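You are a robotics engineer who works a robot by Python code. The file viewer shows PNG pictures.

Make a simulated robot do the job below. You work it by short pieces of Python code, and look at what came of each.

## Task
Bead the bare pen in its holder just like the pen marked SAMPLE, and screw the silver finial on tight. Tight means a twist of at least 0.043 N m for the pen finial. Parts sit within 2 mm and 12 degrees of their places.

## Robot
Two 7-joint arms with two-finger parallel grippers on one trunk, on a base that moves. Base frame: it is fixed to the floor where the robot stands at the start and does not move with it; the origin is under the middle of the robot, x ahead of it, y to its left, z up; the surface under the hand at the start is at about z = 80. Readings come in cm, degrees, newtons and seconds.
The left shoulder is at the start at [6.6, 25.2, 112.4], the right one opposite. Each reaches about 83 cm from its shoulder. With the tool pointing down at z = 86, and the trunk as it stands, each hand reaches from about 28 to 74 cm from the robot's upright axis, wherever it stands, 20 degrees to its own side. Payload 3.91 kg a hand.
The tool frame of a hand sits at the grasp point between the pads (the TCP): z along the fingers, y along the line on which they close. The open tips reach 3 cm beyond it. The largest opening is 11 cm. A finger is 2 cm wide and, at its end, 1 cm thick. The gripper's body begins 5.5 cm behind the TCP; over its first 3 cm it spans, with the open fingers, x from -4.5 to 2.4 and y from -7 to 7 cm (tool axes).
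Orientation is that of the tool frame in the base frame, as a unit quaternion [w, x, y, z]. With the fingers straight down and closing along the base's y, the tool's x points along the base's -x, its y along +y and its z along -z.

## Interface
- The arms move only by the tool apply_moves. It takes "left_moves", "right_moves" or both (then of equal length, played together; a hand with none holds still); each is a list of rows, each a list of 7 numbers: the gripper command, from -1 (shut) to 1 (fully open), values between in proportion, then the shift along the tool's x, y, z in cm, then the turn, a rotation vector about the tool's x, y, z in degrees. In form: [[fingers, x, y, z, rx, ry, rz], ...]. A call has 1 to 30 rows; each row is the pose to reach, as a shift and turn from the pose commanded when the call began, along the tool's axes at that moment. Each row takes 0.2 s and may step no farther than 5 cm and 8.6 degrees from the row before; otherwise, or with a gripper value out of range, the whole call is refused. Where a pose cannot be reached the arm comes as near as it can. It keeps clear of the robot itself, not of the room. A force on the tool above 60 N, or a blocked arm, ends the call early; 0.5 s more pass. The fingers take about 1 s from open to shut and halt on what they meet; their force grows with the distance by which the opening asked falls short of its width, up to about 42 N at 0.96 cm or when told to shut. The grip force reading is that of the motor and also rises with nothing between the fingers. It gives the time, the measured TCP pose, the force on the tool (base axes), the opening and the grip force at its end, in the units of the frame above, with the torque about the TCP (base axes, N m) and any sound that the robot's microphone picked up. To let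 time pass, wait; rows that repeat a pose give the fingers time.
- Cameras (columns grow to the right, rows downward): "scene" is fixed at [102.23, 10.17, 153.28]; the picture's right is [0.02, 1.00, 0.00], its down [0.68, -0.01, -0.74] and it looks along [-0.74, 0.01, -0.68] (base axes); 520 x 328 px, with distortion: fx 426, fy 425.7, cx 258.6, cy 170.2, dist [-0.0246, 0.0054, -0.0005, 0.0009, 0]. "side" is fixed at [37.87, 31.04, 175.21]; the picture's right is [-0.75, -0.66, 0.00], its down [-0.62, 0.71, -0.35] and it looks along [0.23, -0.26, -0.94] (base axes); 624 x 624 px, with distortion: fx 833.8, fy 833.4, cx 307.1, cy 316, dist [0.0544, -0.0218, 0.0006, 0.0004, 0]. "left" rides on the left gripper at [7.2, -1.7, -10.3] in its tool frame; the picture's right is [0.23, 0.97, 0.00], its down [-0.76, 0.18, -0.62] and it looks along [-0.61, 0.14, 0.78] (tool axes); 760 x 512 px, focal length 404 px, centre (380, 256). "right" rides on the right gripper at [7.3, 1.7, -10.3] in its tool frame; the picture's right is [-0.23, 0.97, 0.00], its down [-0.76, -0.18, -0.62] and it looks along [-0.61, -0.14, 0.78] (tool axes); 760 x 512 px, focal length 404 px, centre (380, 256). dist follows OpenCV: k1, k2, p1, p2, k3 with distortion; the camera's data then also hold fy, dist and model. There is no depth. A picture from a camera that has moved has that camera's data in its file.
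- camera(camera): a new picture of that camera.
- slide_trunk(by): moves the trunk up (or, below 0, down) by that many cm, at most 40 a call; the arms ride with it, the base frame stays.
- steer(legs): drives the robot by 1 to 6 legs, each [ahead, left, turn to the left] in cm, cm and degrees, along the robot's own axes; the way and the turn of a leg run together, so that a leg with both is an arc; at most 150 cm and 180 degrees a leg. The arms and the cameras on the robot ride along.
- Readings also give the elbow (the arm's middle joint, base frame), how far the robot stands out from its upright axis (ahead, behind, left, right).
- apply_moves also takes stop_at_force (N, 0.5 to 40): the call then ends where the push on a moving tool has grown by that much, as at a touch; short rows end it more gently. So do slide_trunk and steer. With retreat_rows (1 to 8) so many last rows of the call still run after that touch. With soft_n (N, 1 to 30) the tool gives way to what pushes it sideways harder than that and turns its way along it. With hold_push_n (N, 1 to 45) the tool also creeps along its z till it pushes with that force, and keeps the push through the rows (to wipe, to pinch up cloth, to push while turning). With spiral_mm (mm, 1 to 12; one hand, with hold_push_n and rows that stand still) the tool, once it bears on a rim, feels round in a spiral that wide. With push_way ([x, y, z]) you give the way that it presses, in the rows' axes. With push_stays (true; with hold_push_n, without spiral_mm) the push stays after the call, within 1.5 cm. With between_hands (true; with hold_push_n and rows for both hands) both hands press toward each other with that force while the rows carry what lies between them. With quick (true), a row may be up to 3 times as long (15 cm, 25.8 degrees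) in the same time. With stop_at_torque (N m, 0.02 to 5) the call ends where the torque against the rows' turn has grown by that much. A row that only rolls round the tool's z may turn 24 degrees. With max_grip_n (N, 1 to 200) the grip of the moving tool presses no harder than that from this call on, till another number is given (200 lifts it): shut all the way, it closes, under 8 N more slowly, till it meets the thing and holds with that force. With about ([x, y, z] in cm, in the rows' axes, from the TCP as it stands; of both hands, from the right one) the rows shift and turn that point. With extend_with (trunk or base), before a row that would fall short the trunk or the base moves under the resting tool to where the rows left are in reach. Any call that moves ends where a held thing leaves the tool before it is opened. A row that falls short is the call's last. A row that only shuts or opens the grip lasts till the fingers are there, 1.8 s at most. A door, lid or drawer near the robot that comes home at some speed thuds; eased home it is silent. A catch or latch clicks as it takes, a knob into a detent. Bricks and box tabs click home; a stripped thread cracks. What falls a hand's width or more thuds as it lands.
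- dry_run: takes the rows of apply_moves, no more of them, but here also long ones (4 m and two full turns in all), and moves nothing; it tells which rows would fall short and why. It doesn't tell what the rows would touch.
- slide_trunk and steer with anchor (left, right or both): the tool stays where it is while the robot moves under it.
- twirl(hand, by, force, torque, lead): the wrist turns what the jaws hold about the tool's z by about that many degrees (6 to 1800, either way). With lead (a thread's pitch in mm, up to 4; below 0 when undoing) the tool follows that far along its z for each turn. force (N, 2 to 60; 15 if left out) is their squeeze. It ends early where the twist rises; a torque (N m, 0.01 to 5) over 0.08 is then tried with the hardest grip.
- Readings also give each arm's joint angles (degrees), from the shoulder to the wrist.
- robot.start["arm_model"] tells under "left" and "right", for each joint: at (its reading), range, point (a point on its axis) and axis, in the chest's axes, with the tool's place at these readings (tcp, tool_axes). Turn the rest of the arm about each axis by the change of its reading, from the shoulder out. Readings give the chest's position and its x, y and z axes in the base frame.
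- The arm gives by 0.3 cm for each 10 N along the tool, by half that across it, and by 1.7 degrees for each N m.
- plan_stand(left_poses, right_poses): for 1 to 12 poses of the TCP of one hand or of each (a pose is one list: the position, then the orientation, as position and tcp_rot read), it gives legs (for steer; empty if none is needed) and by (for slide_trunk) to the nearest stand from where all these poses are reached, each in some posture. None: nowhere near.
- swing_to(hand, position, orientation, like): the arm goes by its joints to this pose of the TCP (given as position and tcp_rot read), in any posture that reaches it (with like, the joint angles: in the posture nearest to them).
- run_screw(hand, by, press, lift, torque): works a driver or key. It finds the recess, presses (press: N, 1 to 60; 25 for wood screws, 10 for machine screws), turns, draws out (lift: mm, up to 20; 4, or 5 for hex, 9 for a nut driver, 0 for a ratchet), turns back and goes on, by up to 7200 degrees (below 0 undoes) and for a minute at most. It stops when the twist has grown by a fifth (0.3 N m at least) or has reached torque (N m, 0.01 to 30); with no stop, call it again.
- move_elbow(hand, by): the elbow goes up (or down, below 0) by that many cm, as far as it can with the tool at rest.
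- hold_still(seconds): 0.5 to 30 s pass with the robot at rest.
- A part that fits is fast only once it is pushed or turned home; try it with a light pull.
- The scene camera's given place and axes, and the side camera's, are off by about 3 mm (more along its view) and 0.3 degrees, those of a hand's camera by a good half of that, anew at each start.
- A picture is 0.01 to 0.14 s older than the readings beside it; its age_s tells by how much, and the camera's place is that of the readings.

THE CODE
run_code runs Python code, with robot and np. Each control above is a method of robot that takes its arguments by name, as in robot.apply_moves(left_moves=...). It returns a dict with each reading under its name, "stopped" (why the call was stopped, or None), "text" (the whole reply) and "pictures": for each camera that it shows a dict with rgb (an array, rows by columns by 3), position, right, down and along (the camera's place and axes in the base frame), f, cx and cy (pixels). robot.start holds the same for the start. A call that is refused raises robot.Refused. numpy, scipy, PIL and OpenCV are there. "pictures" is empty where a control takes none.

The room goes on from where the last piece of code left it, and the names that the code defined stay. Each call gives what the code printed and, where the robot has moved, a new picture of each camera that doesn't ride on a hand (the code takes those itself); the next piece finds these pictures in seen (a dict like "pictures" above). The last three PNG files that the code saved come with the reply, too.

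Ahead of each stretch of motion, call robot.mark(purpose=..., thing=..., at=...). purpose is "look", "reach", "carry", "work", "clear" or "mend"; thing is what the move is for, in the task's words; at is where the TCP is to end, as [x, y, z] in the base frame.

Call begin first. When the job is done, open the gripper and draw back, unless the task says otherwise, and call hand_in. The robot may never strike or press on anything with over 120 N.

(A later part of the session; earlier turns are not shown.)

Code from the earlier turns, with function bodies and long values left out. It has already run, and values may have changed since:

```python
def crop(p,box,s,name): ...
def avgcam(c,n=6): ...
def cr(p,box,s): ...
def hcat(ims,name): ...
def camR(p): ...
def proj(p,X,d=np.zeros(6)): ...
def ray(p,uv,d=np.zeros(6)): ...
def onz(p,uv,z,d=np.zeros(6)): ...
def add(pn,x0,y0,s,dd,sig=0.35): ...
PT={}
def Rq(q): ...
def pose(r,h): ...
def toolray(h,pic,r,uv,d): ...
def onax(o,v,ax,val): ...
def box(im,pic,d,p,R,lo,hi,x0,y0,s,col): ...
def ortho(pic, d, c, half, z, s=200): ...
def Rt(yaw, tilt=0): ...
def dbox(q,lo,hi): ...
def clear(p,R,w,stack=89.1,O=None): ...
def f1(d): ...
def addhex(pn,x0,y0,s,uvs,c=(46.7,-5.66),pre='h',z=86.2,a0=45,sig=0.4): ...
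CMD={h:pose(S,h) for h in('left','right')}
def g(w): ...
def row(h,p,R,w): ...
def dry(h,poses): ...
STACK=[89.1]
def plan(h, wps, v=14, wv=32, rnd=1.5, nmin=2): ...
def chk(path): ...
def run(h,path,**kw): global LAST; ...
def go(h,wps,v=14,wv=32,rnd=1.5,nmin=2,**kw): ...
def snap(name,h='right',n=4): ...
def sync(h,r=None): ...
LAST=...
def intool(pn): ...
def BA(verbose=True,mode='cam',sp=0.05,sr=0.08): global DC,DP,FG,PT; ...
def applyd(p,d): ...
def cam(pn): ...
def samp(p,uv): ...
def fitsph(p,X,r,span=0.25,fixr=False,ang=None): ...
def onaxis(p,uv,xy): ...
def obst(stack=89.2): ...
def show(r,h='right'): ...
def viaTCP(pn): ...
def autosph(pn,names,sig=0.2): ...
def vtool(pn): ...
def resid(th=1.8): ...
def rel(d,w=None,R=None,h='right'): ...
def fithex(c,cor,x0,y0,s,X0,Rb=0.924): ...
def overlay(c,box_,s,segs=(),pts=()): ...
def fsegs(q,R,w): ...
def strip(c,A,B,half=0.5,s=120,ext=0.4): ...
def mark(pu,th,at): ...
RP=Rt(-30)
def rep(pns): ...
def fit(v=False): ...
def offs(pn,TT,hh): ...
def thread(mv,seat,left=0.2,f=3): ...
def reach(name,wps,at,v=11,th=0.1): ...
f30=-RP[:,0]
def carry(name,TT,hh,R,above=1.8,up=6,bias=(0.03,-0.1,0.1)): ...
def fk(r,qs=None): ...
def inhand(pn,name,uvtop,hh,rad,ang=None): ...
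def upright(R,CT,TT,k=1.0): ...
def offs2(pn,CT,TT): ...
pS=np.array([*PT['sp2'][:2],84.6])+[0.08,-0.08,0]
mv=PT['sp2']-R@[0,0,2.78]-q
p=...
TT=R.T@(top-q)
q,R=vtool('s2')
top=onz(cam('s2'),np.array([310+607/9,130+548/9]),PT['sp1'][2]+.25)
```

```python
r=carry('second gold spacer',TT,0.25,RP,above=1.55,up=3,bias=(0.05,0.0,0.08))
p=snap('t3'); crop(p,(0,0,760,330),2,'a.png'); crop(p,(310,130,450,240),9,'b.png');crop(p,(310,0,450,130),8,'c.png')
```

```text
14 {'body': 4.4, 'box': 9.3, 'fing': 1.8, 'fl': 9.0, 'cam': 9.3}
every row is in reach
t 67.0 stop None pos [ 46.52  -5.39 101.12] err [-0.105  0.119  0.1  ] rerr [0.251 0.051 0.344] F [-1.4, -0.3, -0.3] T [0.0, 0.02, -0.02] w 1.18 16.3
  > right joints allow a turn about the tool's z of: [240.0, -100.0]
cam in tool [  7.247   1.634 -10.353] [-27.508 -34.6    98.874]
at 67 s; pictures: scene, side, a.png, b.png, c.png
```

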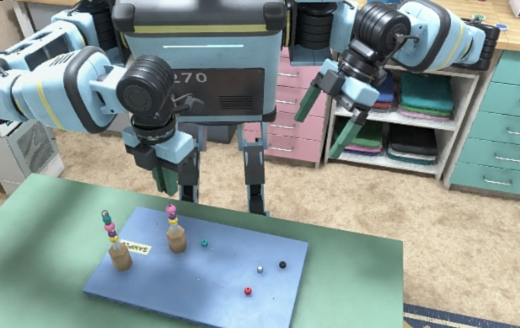

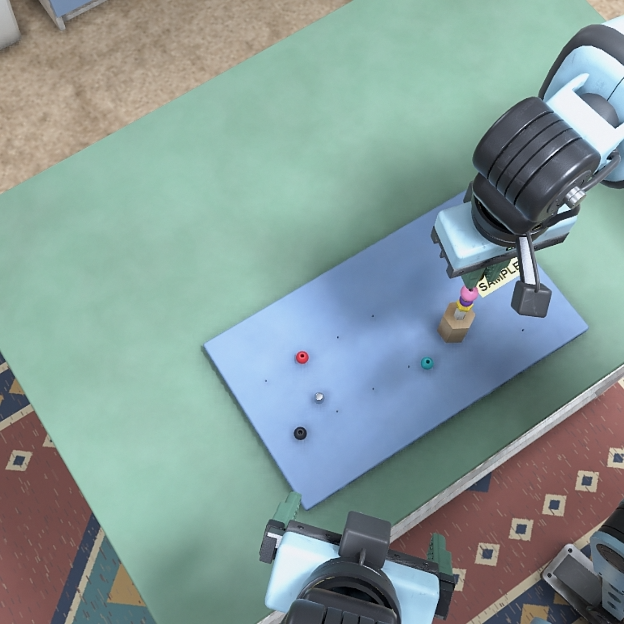

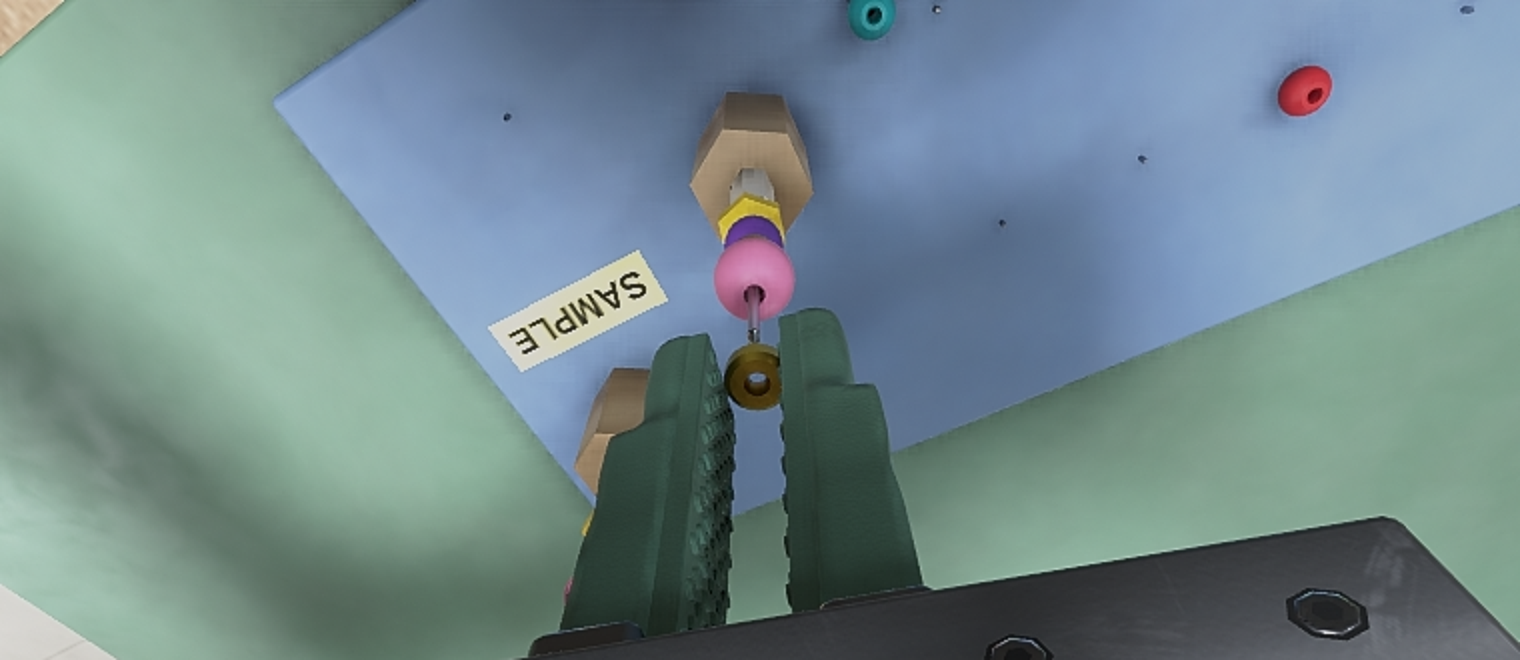

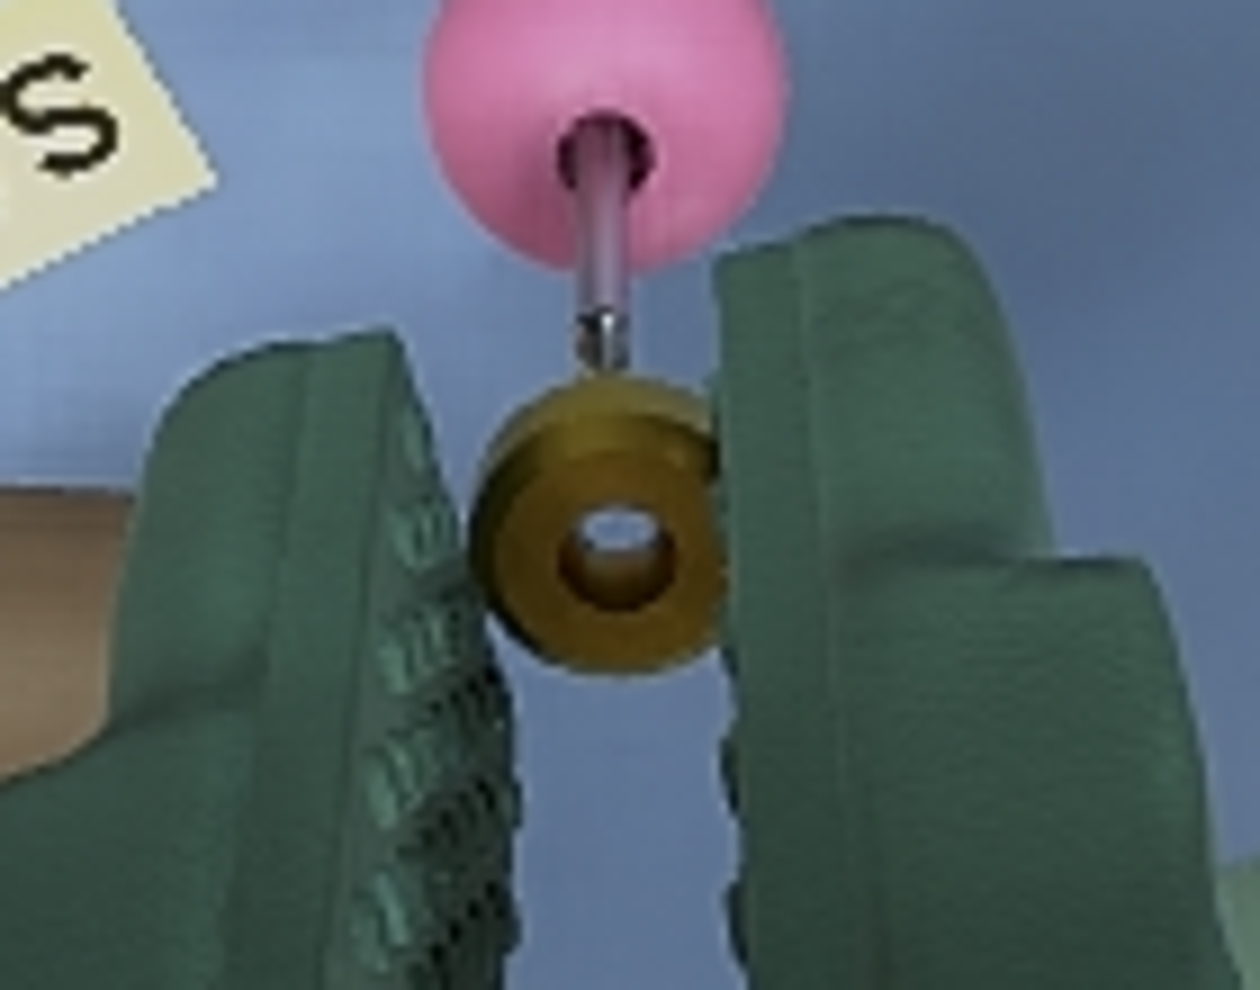

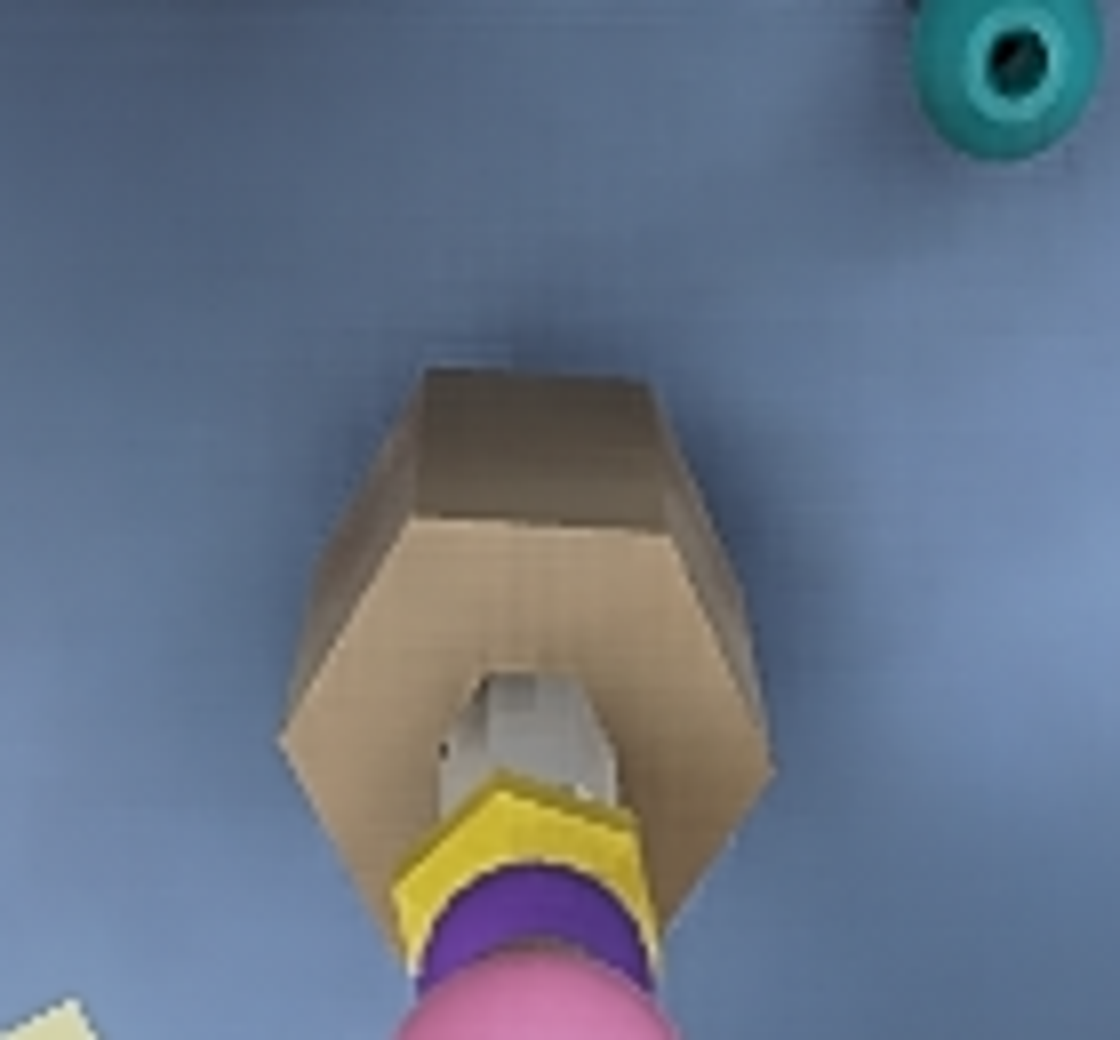

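```python
add('t3',310,0,8,dict(h2=(412,517),h1=(670,536),h0=(777,771),h3=(277,741),hb2=(428,367),l3=(75,999)),0.25)
add('t3',310,130,9,dict(l4=(220,184)),0.4)
add('t3',0,0,2,dict(d1=(507,117),d5=(1002.5,223),d7=(1142,159),l2=(487,327),l1=(521,372.5),d2=(937,9),d6=(1467.5,9.5)),0.45)
fit();autosph('t3',['red']);fit();resid();rep(['t3'])
q,R=vtool('t2'); top=onz(cam('t2'),np.array([310+617/9,130+560/9]),PT['sp2'][2]+.25); TT=R.T@(top-q)
tip=onz(cam('t3'),np.array([310+603/9,130+377/9]),PT['rodt'][2]); print('tip shift',tip-PT['rodt'])
mv=offs('t3',TT,.25)+tip-PT['rodt']; print(mv)
if np.hypot(*mv[:2])<0.25:
    r=thread(mv,PT['rodb'][2]+4.9,left=0.15)
    p=snap('t4'); a=cr(p,(290,60,460,270),5); p=snap('l10','left'); hcat([a,cr(p,(250,150,350,280),8)],'a.png')
```

```text
y1 h4 [485.571  95.286] [0.027 0.661]
y1 rodt [545.286 139.429] [0.592 0.249]
y2 sa [256.2  97. ] [0.568 0.082]
s3 h0 [410.375  90.25 ] [0.039 0.508]
k1 sb [138.   282.75] [ 1.127 -0.296]
t3 [ 46.58   -5.38  101.064] vis-read [ 0.06   0.01  -0.056] vis-cmd [-0.044  0.129  0.044] [ 0.301 -0.067  0.272]
tip shift [0.087 0.    0.   ]
rodt [46.678 -5.577 96.466] rodb [46.693 -5.574 89.306] move [-0.012 -0.145 -1.419]
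[ 0.075 -0.145 -1.419]
t 70.2 stop None pos [46.62 -5.59 97.42] err [-0.084  0.063 -0.071] rerr [0.281 0.162 0.344] F [0.3, 0.0, -0.8] T [-0.01, 0.02, -0.02] w 1.18 15.8
  > right joints allow a turn about the tool's z of: [240.0, -100.0]
cam in tool [  7.254   1.625 -10.47 ] [-27.516 -34.715  98.8  ]
cam in tool [  7.191  -1.674 -10.207] [-32.613 -25.786  73.806]
at 70 s; pictures: scene, side, a.png
```

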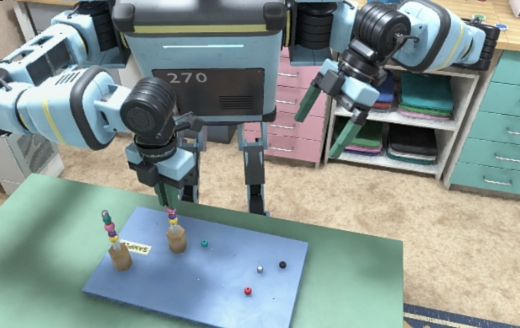

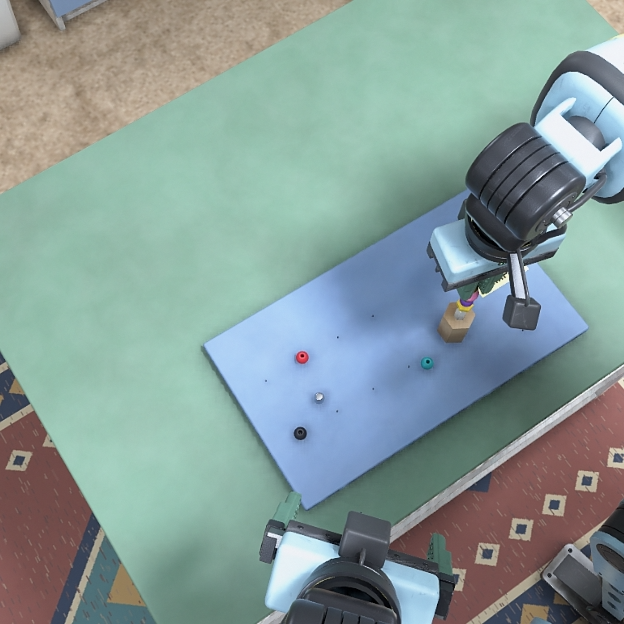

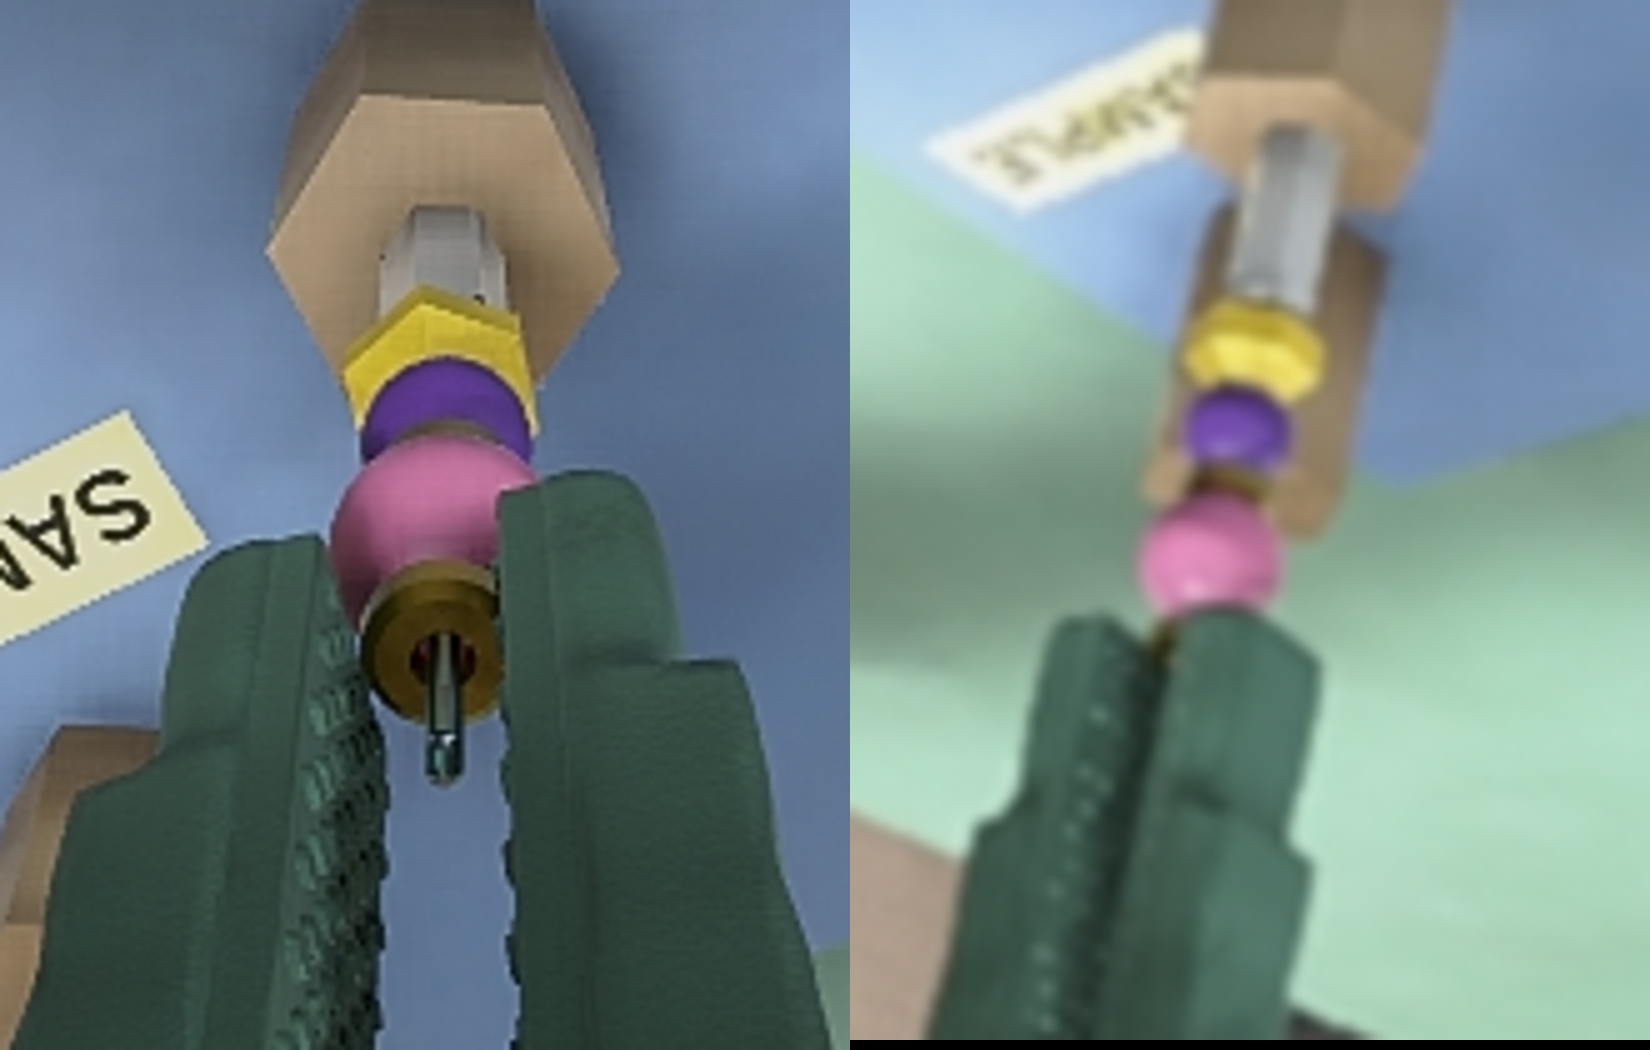

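```python
STACK[0]=94.7; O=obst(94.7)
for yaw in(-35,-45,-55,-65,-75):
    for tilt in(10,14,18):
        R=Rt(yaw,tilt); pe=PT['teal']-R@[0.1,0,2.55]
        cs=[clear(pe+[0,0,z],R,2.5,O=O) for z in(0,1,2,3,5,8)]
        print(yaw,tilt,f1({k:min(c[k] for c in cs) for k in cs[0]}),'tip over mat',round(min((pe+R@[x,0,3.03])[2] for x in(-1,1))-(PT['teal'][2]-.65),2))
```

```text
-35 10 {'body': 1.3, 'box': 1.2, 'fing': 1.2, 'fl': 2.3, 'cam': 7.2} tip over mat 0.02
-35 14 {'body': 1.9, 'box': 1.4, 'fing': 1.2, 'fl': 3.0, 'cam': 7.9} tip over mat -0.03
-35 18 {'body': 2.5, 'box': 1.7, 'fing': 1.2, 'fl': 3.8, 'cam': 8.5} tip over mat -0.08
-45 10 {'body': 2.0, 'box': 0.8, 'fing': 1.4, 'fl': 2.5, 'cam': 7.6} tip over mat 0.02
-45 14 {'body': 2.6, 'box': 1.2, 'fing': 1.3, 'fl': 3.3, 'cam': 8.3} tip over mat -0.03
-45 18 {'body': 3.2, 'box': 1.7, 'fing': 1.3, 'fl': 4.1, 'cam': 9.0} tip over mat -0.08
-55 10 {'body': 2.6, 'box': 0.7, 'fing': 1.7, 'fl': 2.7, 'cam': 8.0} tip over mat 0.02
-55 14 {'body': 3.1, 'box': 1.3, 'fing': 1.7, 'fl': 3.5, 'cam': 8.7} tip over mat -0.03
-55 18 {'body': 3.7, 'box': 1.8, 'fing': 1.7, 'fl': 4.3, 'cam': 9.4} tip over mat -0.08
-65 10 {'body': 3.0, 'box': 0.9, 'fing': 2.1, 'fl': 2.8, 'cam': 8.3} tip over mat 0.02
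-65 14 {'body': 3.5, 'box': 1.5, 'fing': 2.0, 'fl': 3.7, 'cam': 9.1} tip over mat -0.03
-65 18 {'body': 4.1, 'box': 2.1, 'fing': 2.0, 'fl': 4.5, 'cam': 9.8} tip over mat -0.08
-75 10 {'body': 3.2, 'box': 1.1, 'fing': 2.3, 'fl': 2.9, 'cam': 8.6} tip over mat 0.02
-75 14 {'body': 3.8, 'box': 1.8, 'fing': 2.3, 'fl': 3.8, 'cam': 9.3} tip over mat -0.03
-75 18 {'body': 4.4, 'box': 2.4, 'fing': 2.3, 'fl': 4.6, 'cam': 10.0} tip over mat -0.08
at 70 s; pictures: none, as the robot has not moved
```

```python
mark('clear','second gold spacer',CMD['right'][0]+[0,0,3])
r=run('right',[rel([0,0,0],2.5)])
RE=Rt(-40,16); btE=np.array([0.35,0,2.68]); pE=PT['teal']-RE@btE+[0.03,-0.03,0]
r=reach('teal bead',[rel([0,0,3.1]),([pE[0],pE[1]+0.5,100.3],Rt(-37,11),2.5),(pE+[0,0.3,9],RE,2.5),(pE+[0,0,1.9],RE,2.5)],pE,v=11)
p=snap('e1'); crop(p,(0,0,760,330),2,'a.png'); crop(p,(310,110,450,220),9,'b.png'); print(fk(LAST)[0][3:6])
```

```text
t 70.8 stop None pos [46.62 -5.6  97.42] err [-0.084  0.053 -0.071] rerr [0.281 0.162 0.344] F [-0.2, -0.4, -0.4] T [-0.04, 0.01, -0.03] w 2.53 0.0
  > right joints allow a turn about the tool's z of: [240.0, -100.0]
13 {'body': 2.3, 'box': 1.3, 'fing': 1.1, 'fl': 4.0, 'cam': 8.2}
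every row is in reach
t 73.9 stop None pos [45.98  0.26 86.68] err [-0.069  0.166 -0.07 ] rerr [-0.156  0.021 -0.074] F [0.1, 0.1, 0.0] T [-0.01, 0.0, -0.04] w 2.53 0.0
  > right joints allow a turn about the tool's z of: [230.0, -120.0]
cam in tool [  7.216   1.551 -10.4  ] [-27.519 -34.455  98.808]
[[ 39.893 -26.675 109.572]
 [ 42.581 -16.896 107.891]
 [ 41.965   3.777 104.952]]
at 74 s; pictures: scene, side, a.png, b.png
```

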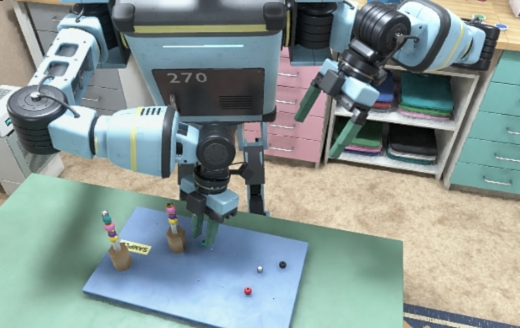

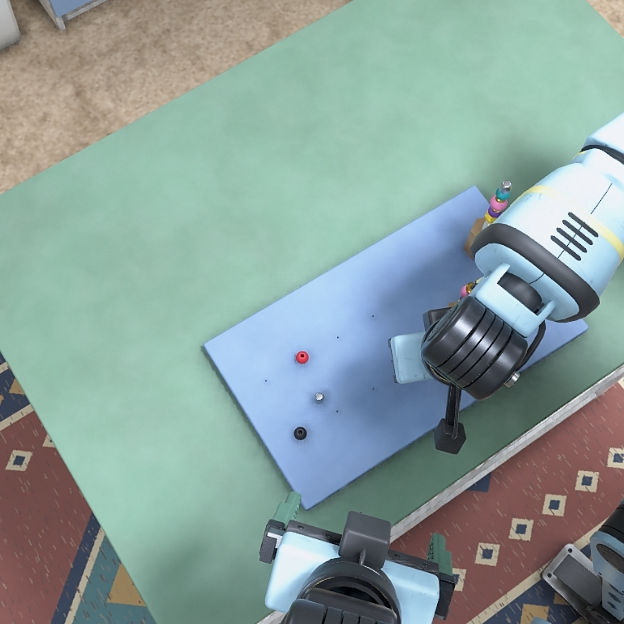

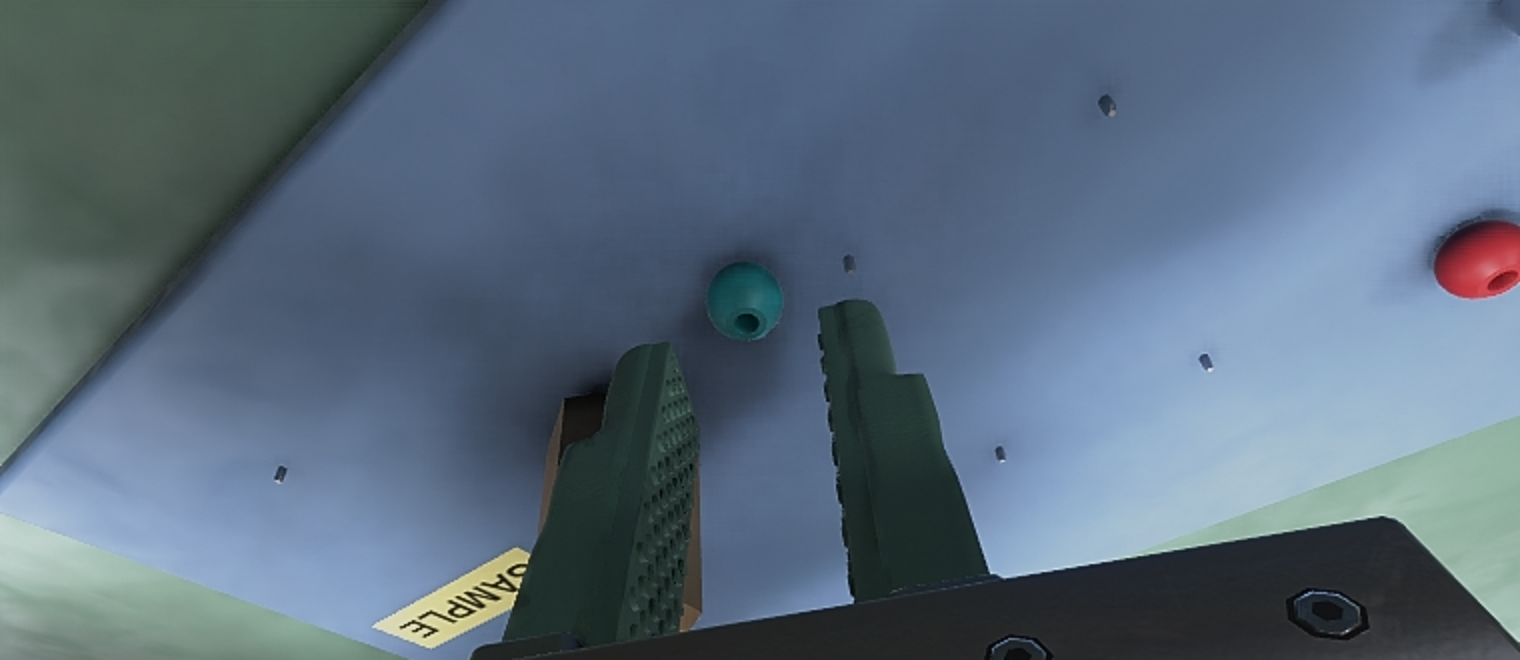

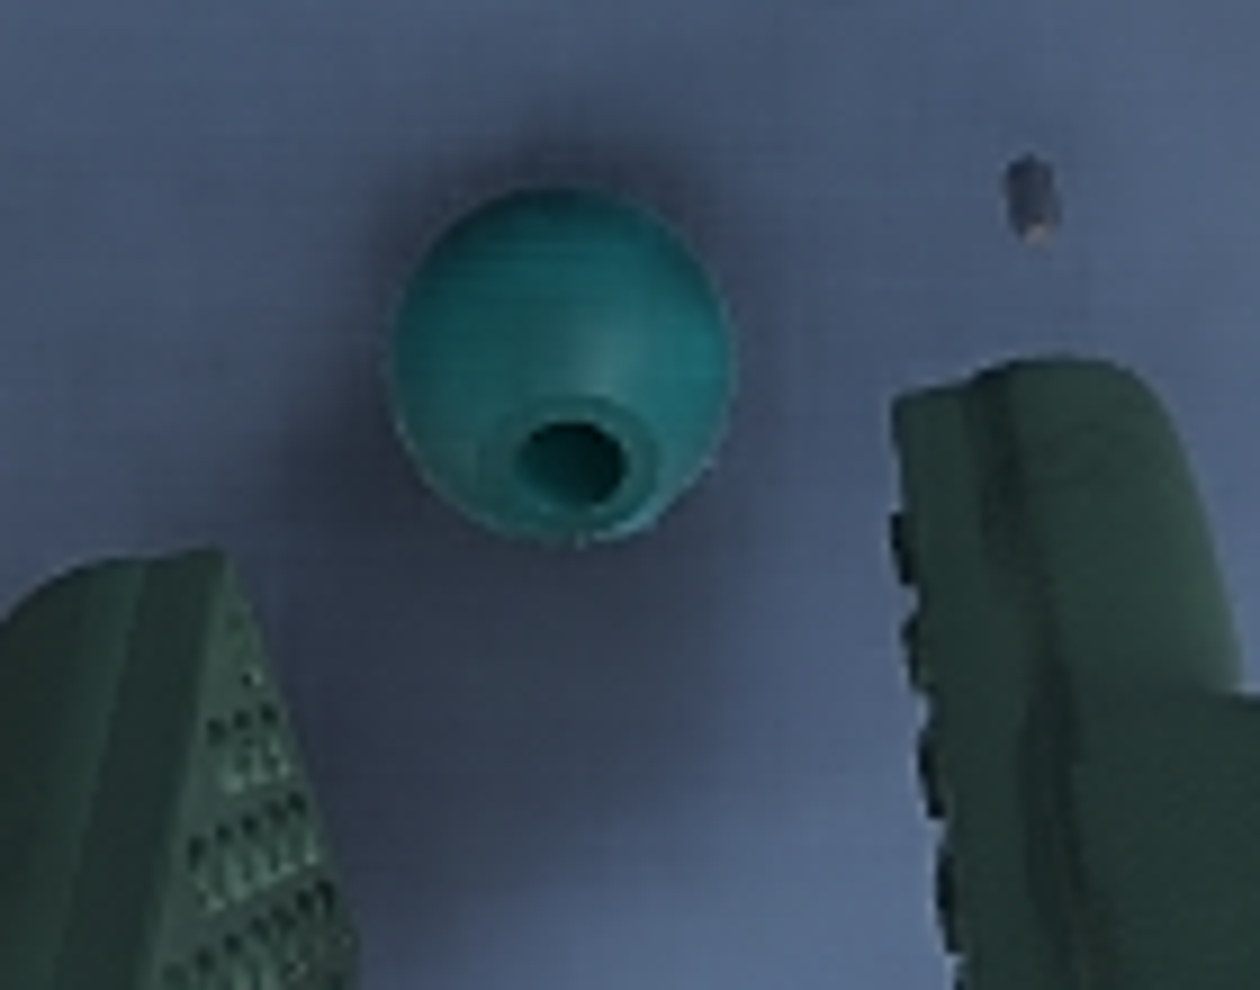

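```python
add('e1',0,0,2,dict(d1=(280.5,474.5),d3=(1107,105.5),d5=(1000,454.5),d7=(1205.5,363),l3=(516,547),l2=(371,627),l1=(431,649),hb2=(564,398)),0.45)
add('e1',310,110,9,dict(d2=(1033,200),teal=(562,366)),0.25)
fit();resid();rep(['e1'])
q,R=vtool('e1'); mv=PT['teal']-R@[0.38,0.04,2.68]-q; print(mv,R.T@(PT['d2']-PT['teal']))
if np.hypot(*mv[:2])<0.3:
    r=run('right',[rel([mv[0],mv[1],mv[2]*z],1.8) for z in (0.08,0.22,0.4,0.58,0.75,0.88,0.96,1)],stop_at_force=3)
    if not r['stopped'] and abs(r['right_contact_force'][2])<2.5:
        r=run('right',[rel([0,0,0],0)],max_grip_n=14)
    p=snap('e2'); crop(p,(0,0,760,330),2,'a.png'); crop(p,(310,130,450,240),9,'b.png')
```

```text
y1 h4 [485.571  95.286] [0.021 0.663]
y1 rodt [545.286 139.429] [0.597 0.252]
y2 sa [256.2  97. ] [0.57 0.08]
s3 h0 [410.375  90.25 ] [0.041 0.514]
k1 sb [138.   282.75] [ 1.134 -0.295]
e1 [45.974  0.234 86.615] vis-read [-0.006 -0.026 -0.065] vis-cmd [-0.074  0.14  -0.135] [-0.119  0.029 -0.065]
[ 0.043 -0.151 -1.755] [0.073 2.092 0.477]
t 75.8 stop None pos [46.08 -0.   84.89] err [-0.012  0.056 -0.105] rerr [-0.156  0.021 -0.074] F [-0.4, -0.1, -0.4] T [-0.03, -0.01, -0.01] w 1.95 0.1
  > right joints allow a turn about the tool's z of: [230.0, -120.0]
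t 76.6 stop None pos [46.08  0.01 84.89] err [-0.012  0.066 -0.105] rerr [-0.156  0.021 -0.074] F [0.1, -0.1, 0.1] T [0.03, 0.03, 0.01] w 1.36 11.9
  > right joints allow a turn about the tool's z of: [230.0, -120.0]
cam in tool [  7.152   1.543 -10.6  ] [-27.472 -34.458  98.746]
at 77 s; pictures: scene, side, a.png, b.png
```

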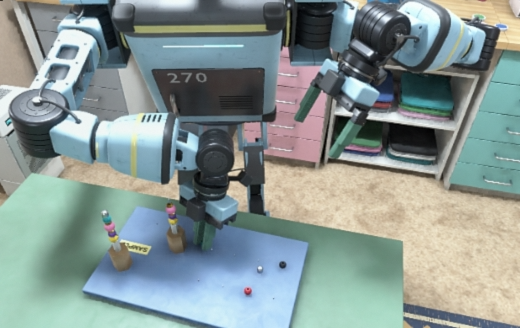

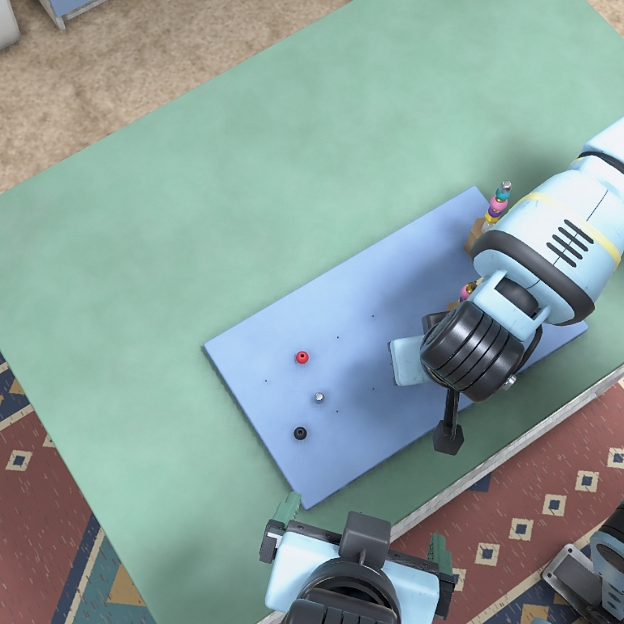

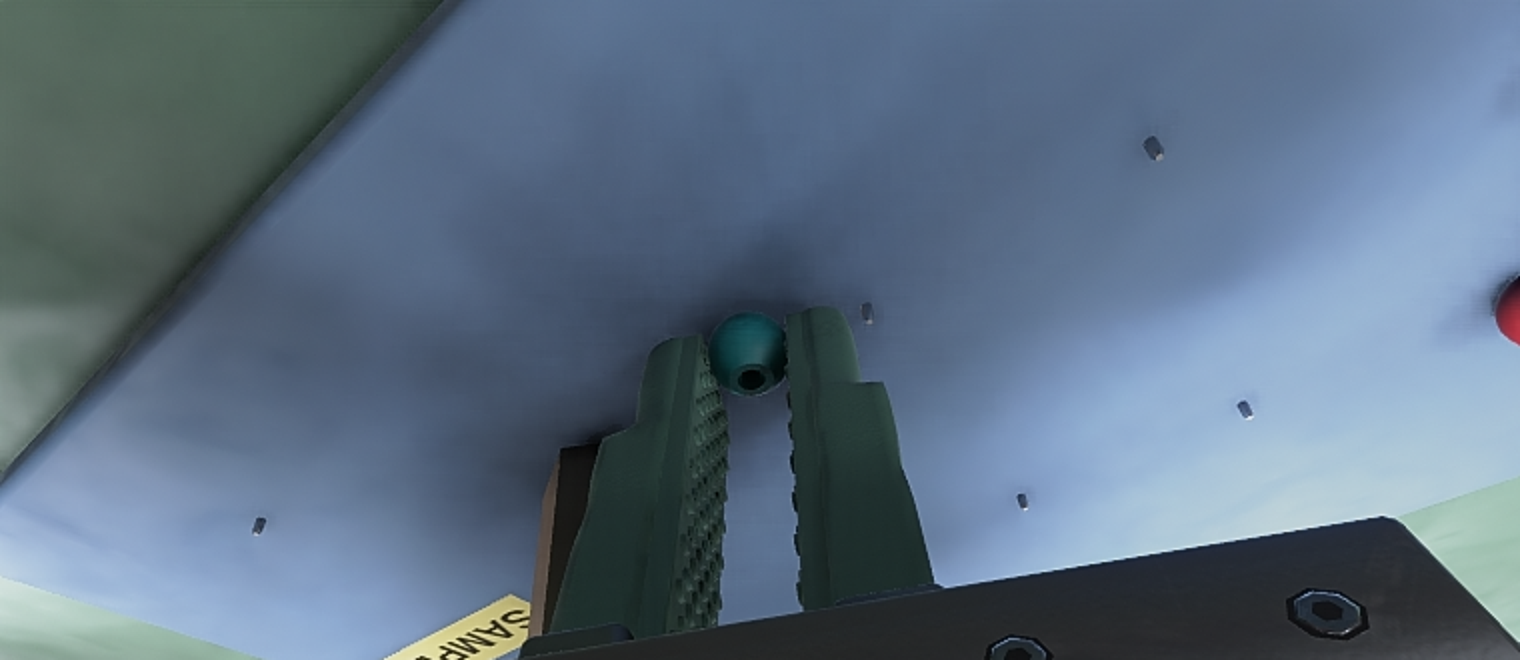

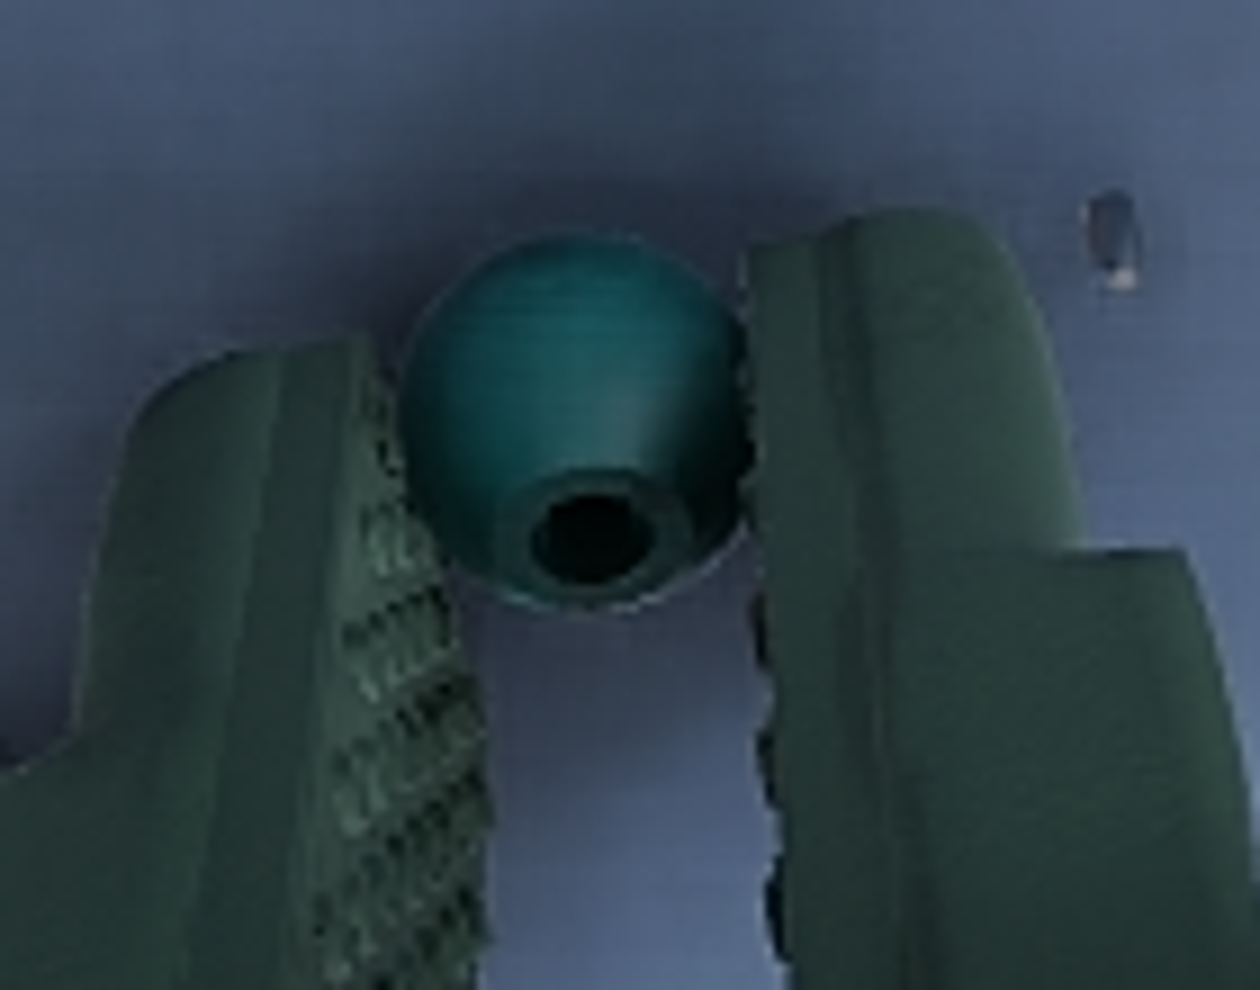

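```python
add('e2',0,0,2,dict(d1=(259,526),d3=(1154,148.5),d5=(1022.5,501.5),d7=(1245,409.5),l3=(511,594),hb2=(560,448)),0.45)
add('e2',310,130,9,dict(d2=(1114,240)),0.3)
fit();rep(['e2'])
CT,TT=inhand('e2','teal',(593,538),0.65,.745); print(CT,TT)
pe=PT['rodt']+[0,0,1.45+.65]-RE@TT+[0.05,-0.08,0.05]
path=plan('right',[rel([0,0,12]),(pe+[-0.2,3.6,0.5],RE,0),(pe+[0,0,0.6],RE,0),(pe,RE,0)],v=11,rnd=1.0); c=chk([(a,b_,1.5) for a,b_,_ in path]); print(len(path),c)
d=robot.dry_run(right_moves=[row('right',*q) for q in path]); print(d['text'])
assert 'every row' in d['text'] and min(c.values())>0.7
mark('carry','teal bead',pe-[0,0,2.5]); r=run('right',path)
p=snap('e3'); crop(p,(0,0,760,330),2,'a.png'); crop(p,(310,100,450,210),9,'b.png');crop(p,(310,0,450,130),8,'c.png')
```

```text
e2 [46.046 -0.001 84.923] vis-read [-0.034 -0.011  0.033] vis-cmd [-0.045  0.056 -0.072] [-0.184 -0.002 -0.072]
sphere [580.352 424.273] 0.7201572156545616 0.008859291897878263 ctr [-0.072 -0.072  0.   ] lean deg [-0.152  2.102]
[ 0.481 -0.012  2.718] [0.317 0.004 2.088]
12 {'body': 2.2, 'box': 1.2, 'fing': 1.2, 'fl': 3.4, 'cam': 8.1}
every row is in reach
t 79.3 stop None pos [ 46.46  -5.39 100.48] err [-0.059  0.094 -0.234] rerr [-0.156  0.021 -0.074] F [0.1, 0.4, 0.7] T [0.0, -0.02, 0.03] w 1.36 11.8
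  > right joints allow a turn about the tool's z of: [220.0, -120.0]
cam in tool [  7.161   1.641 -10.488] [-27.391 -34.439  98.719]
at 79 s; pictures: scene, side, a.png, b.png, c.png
```

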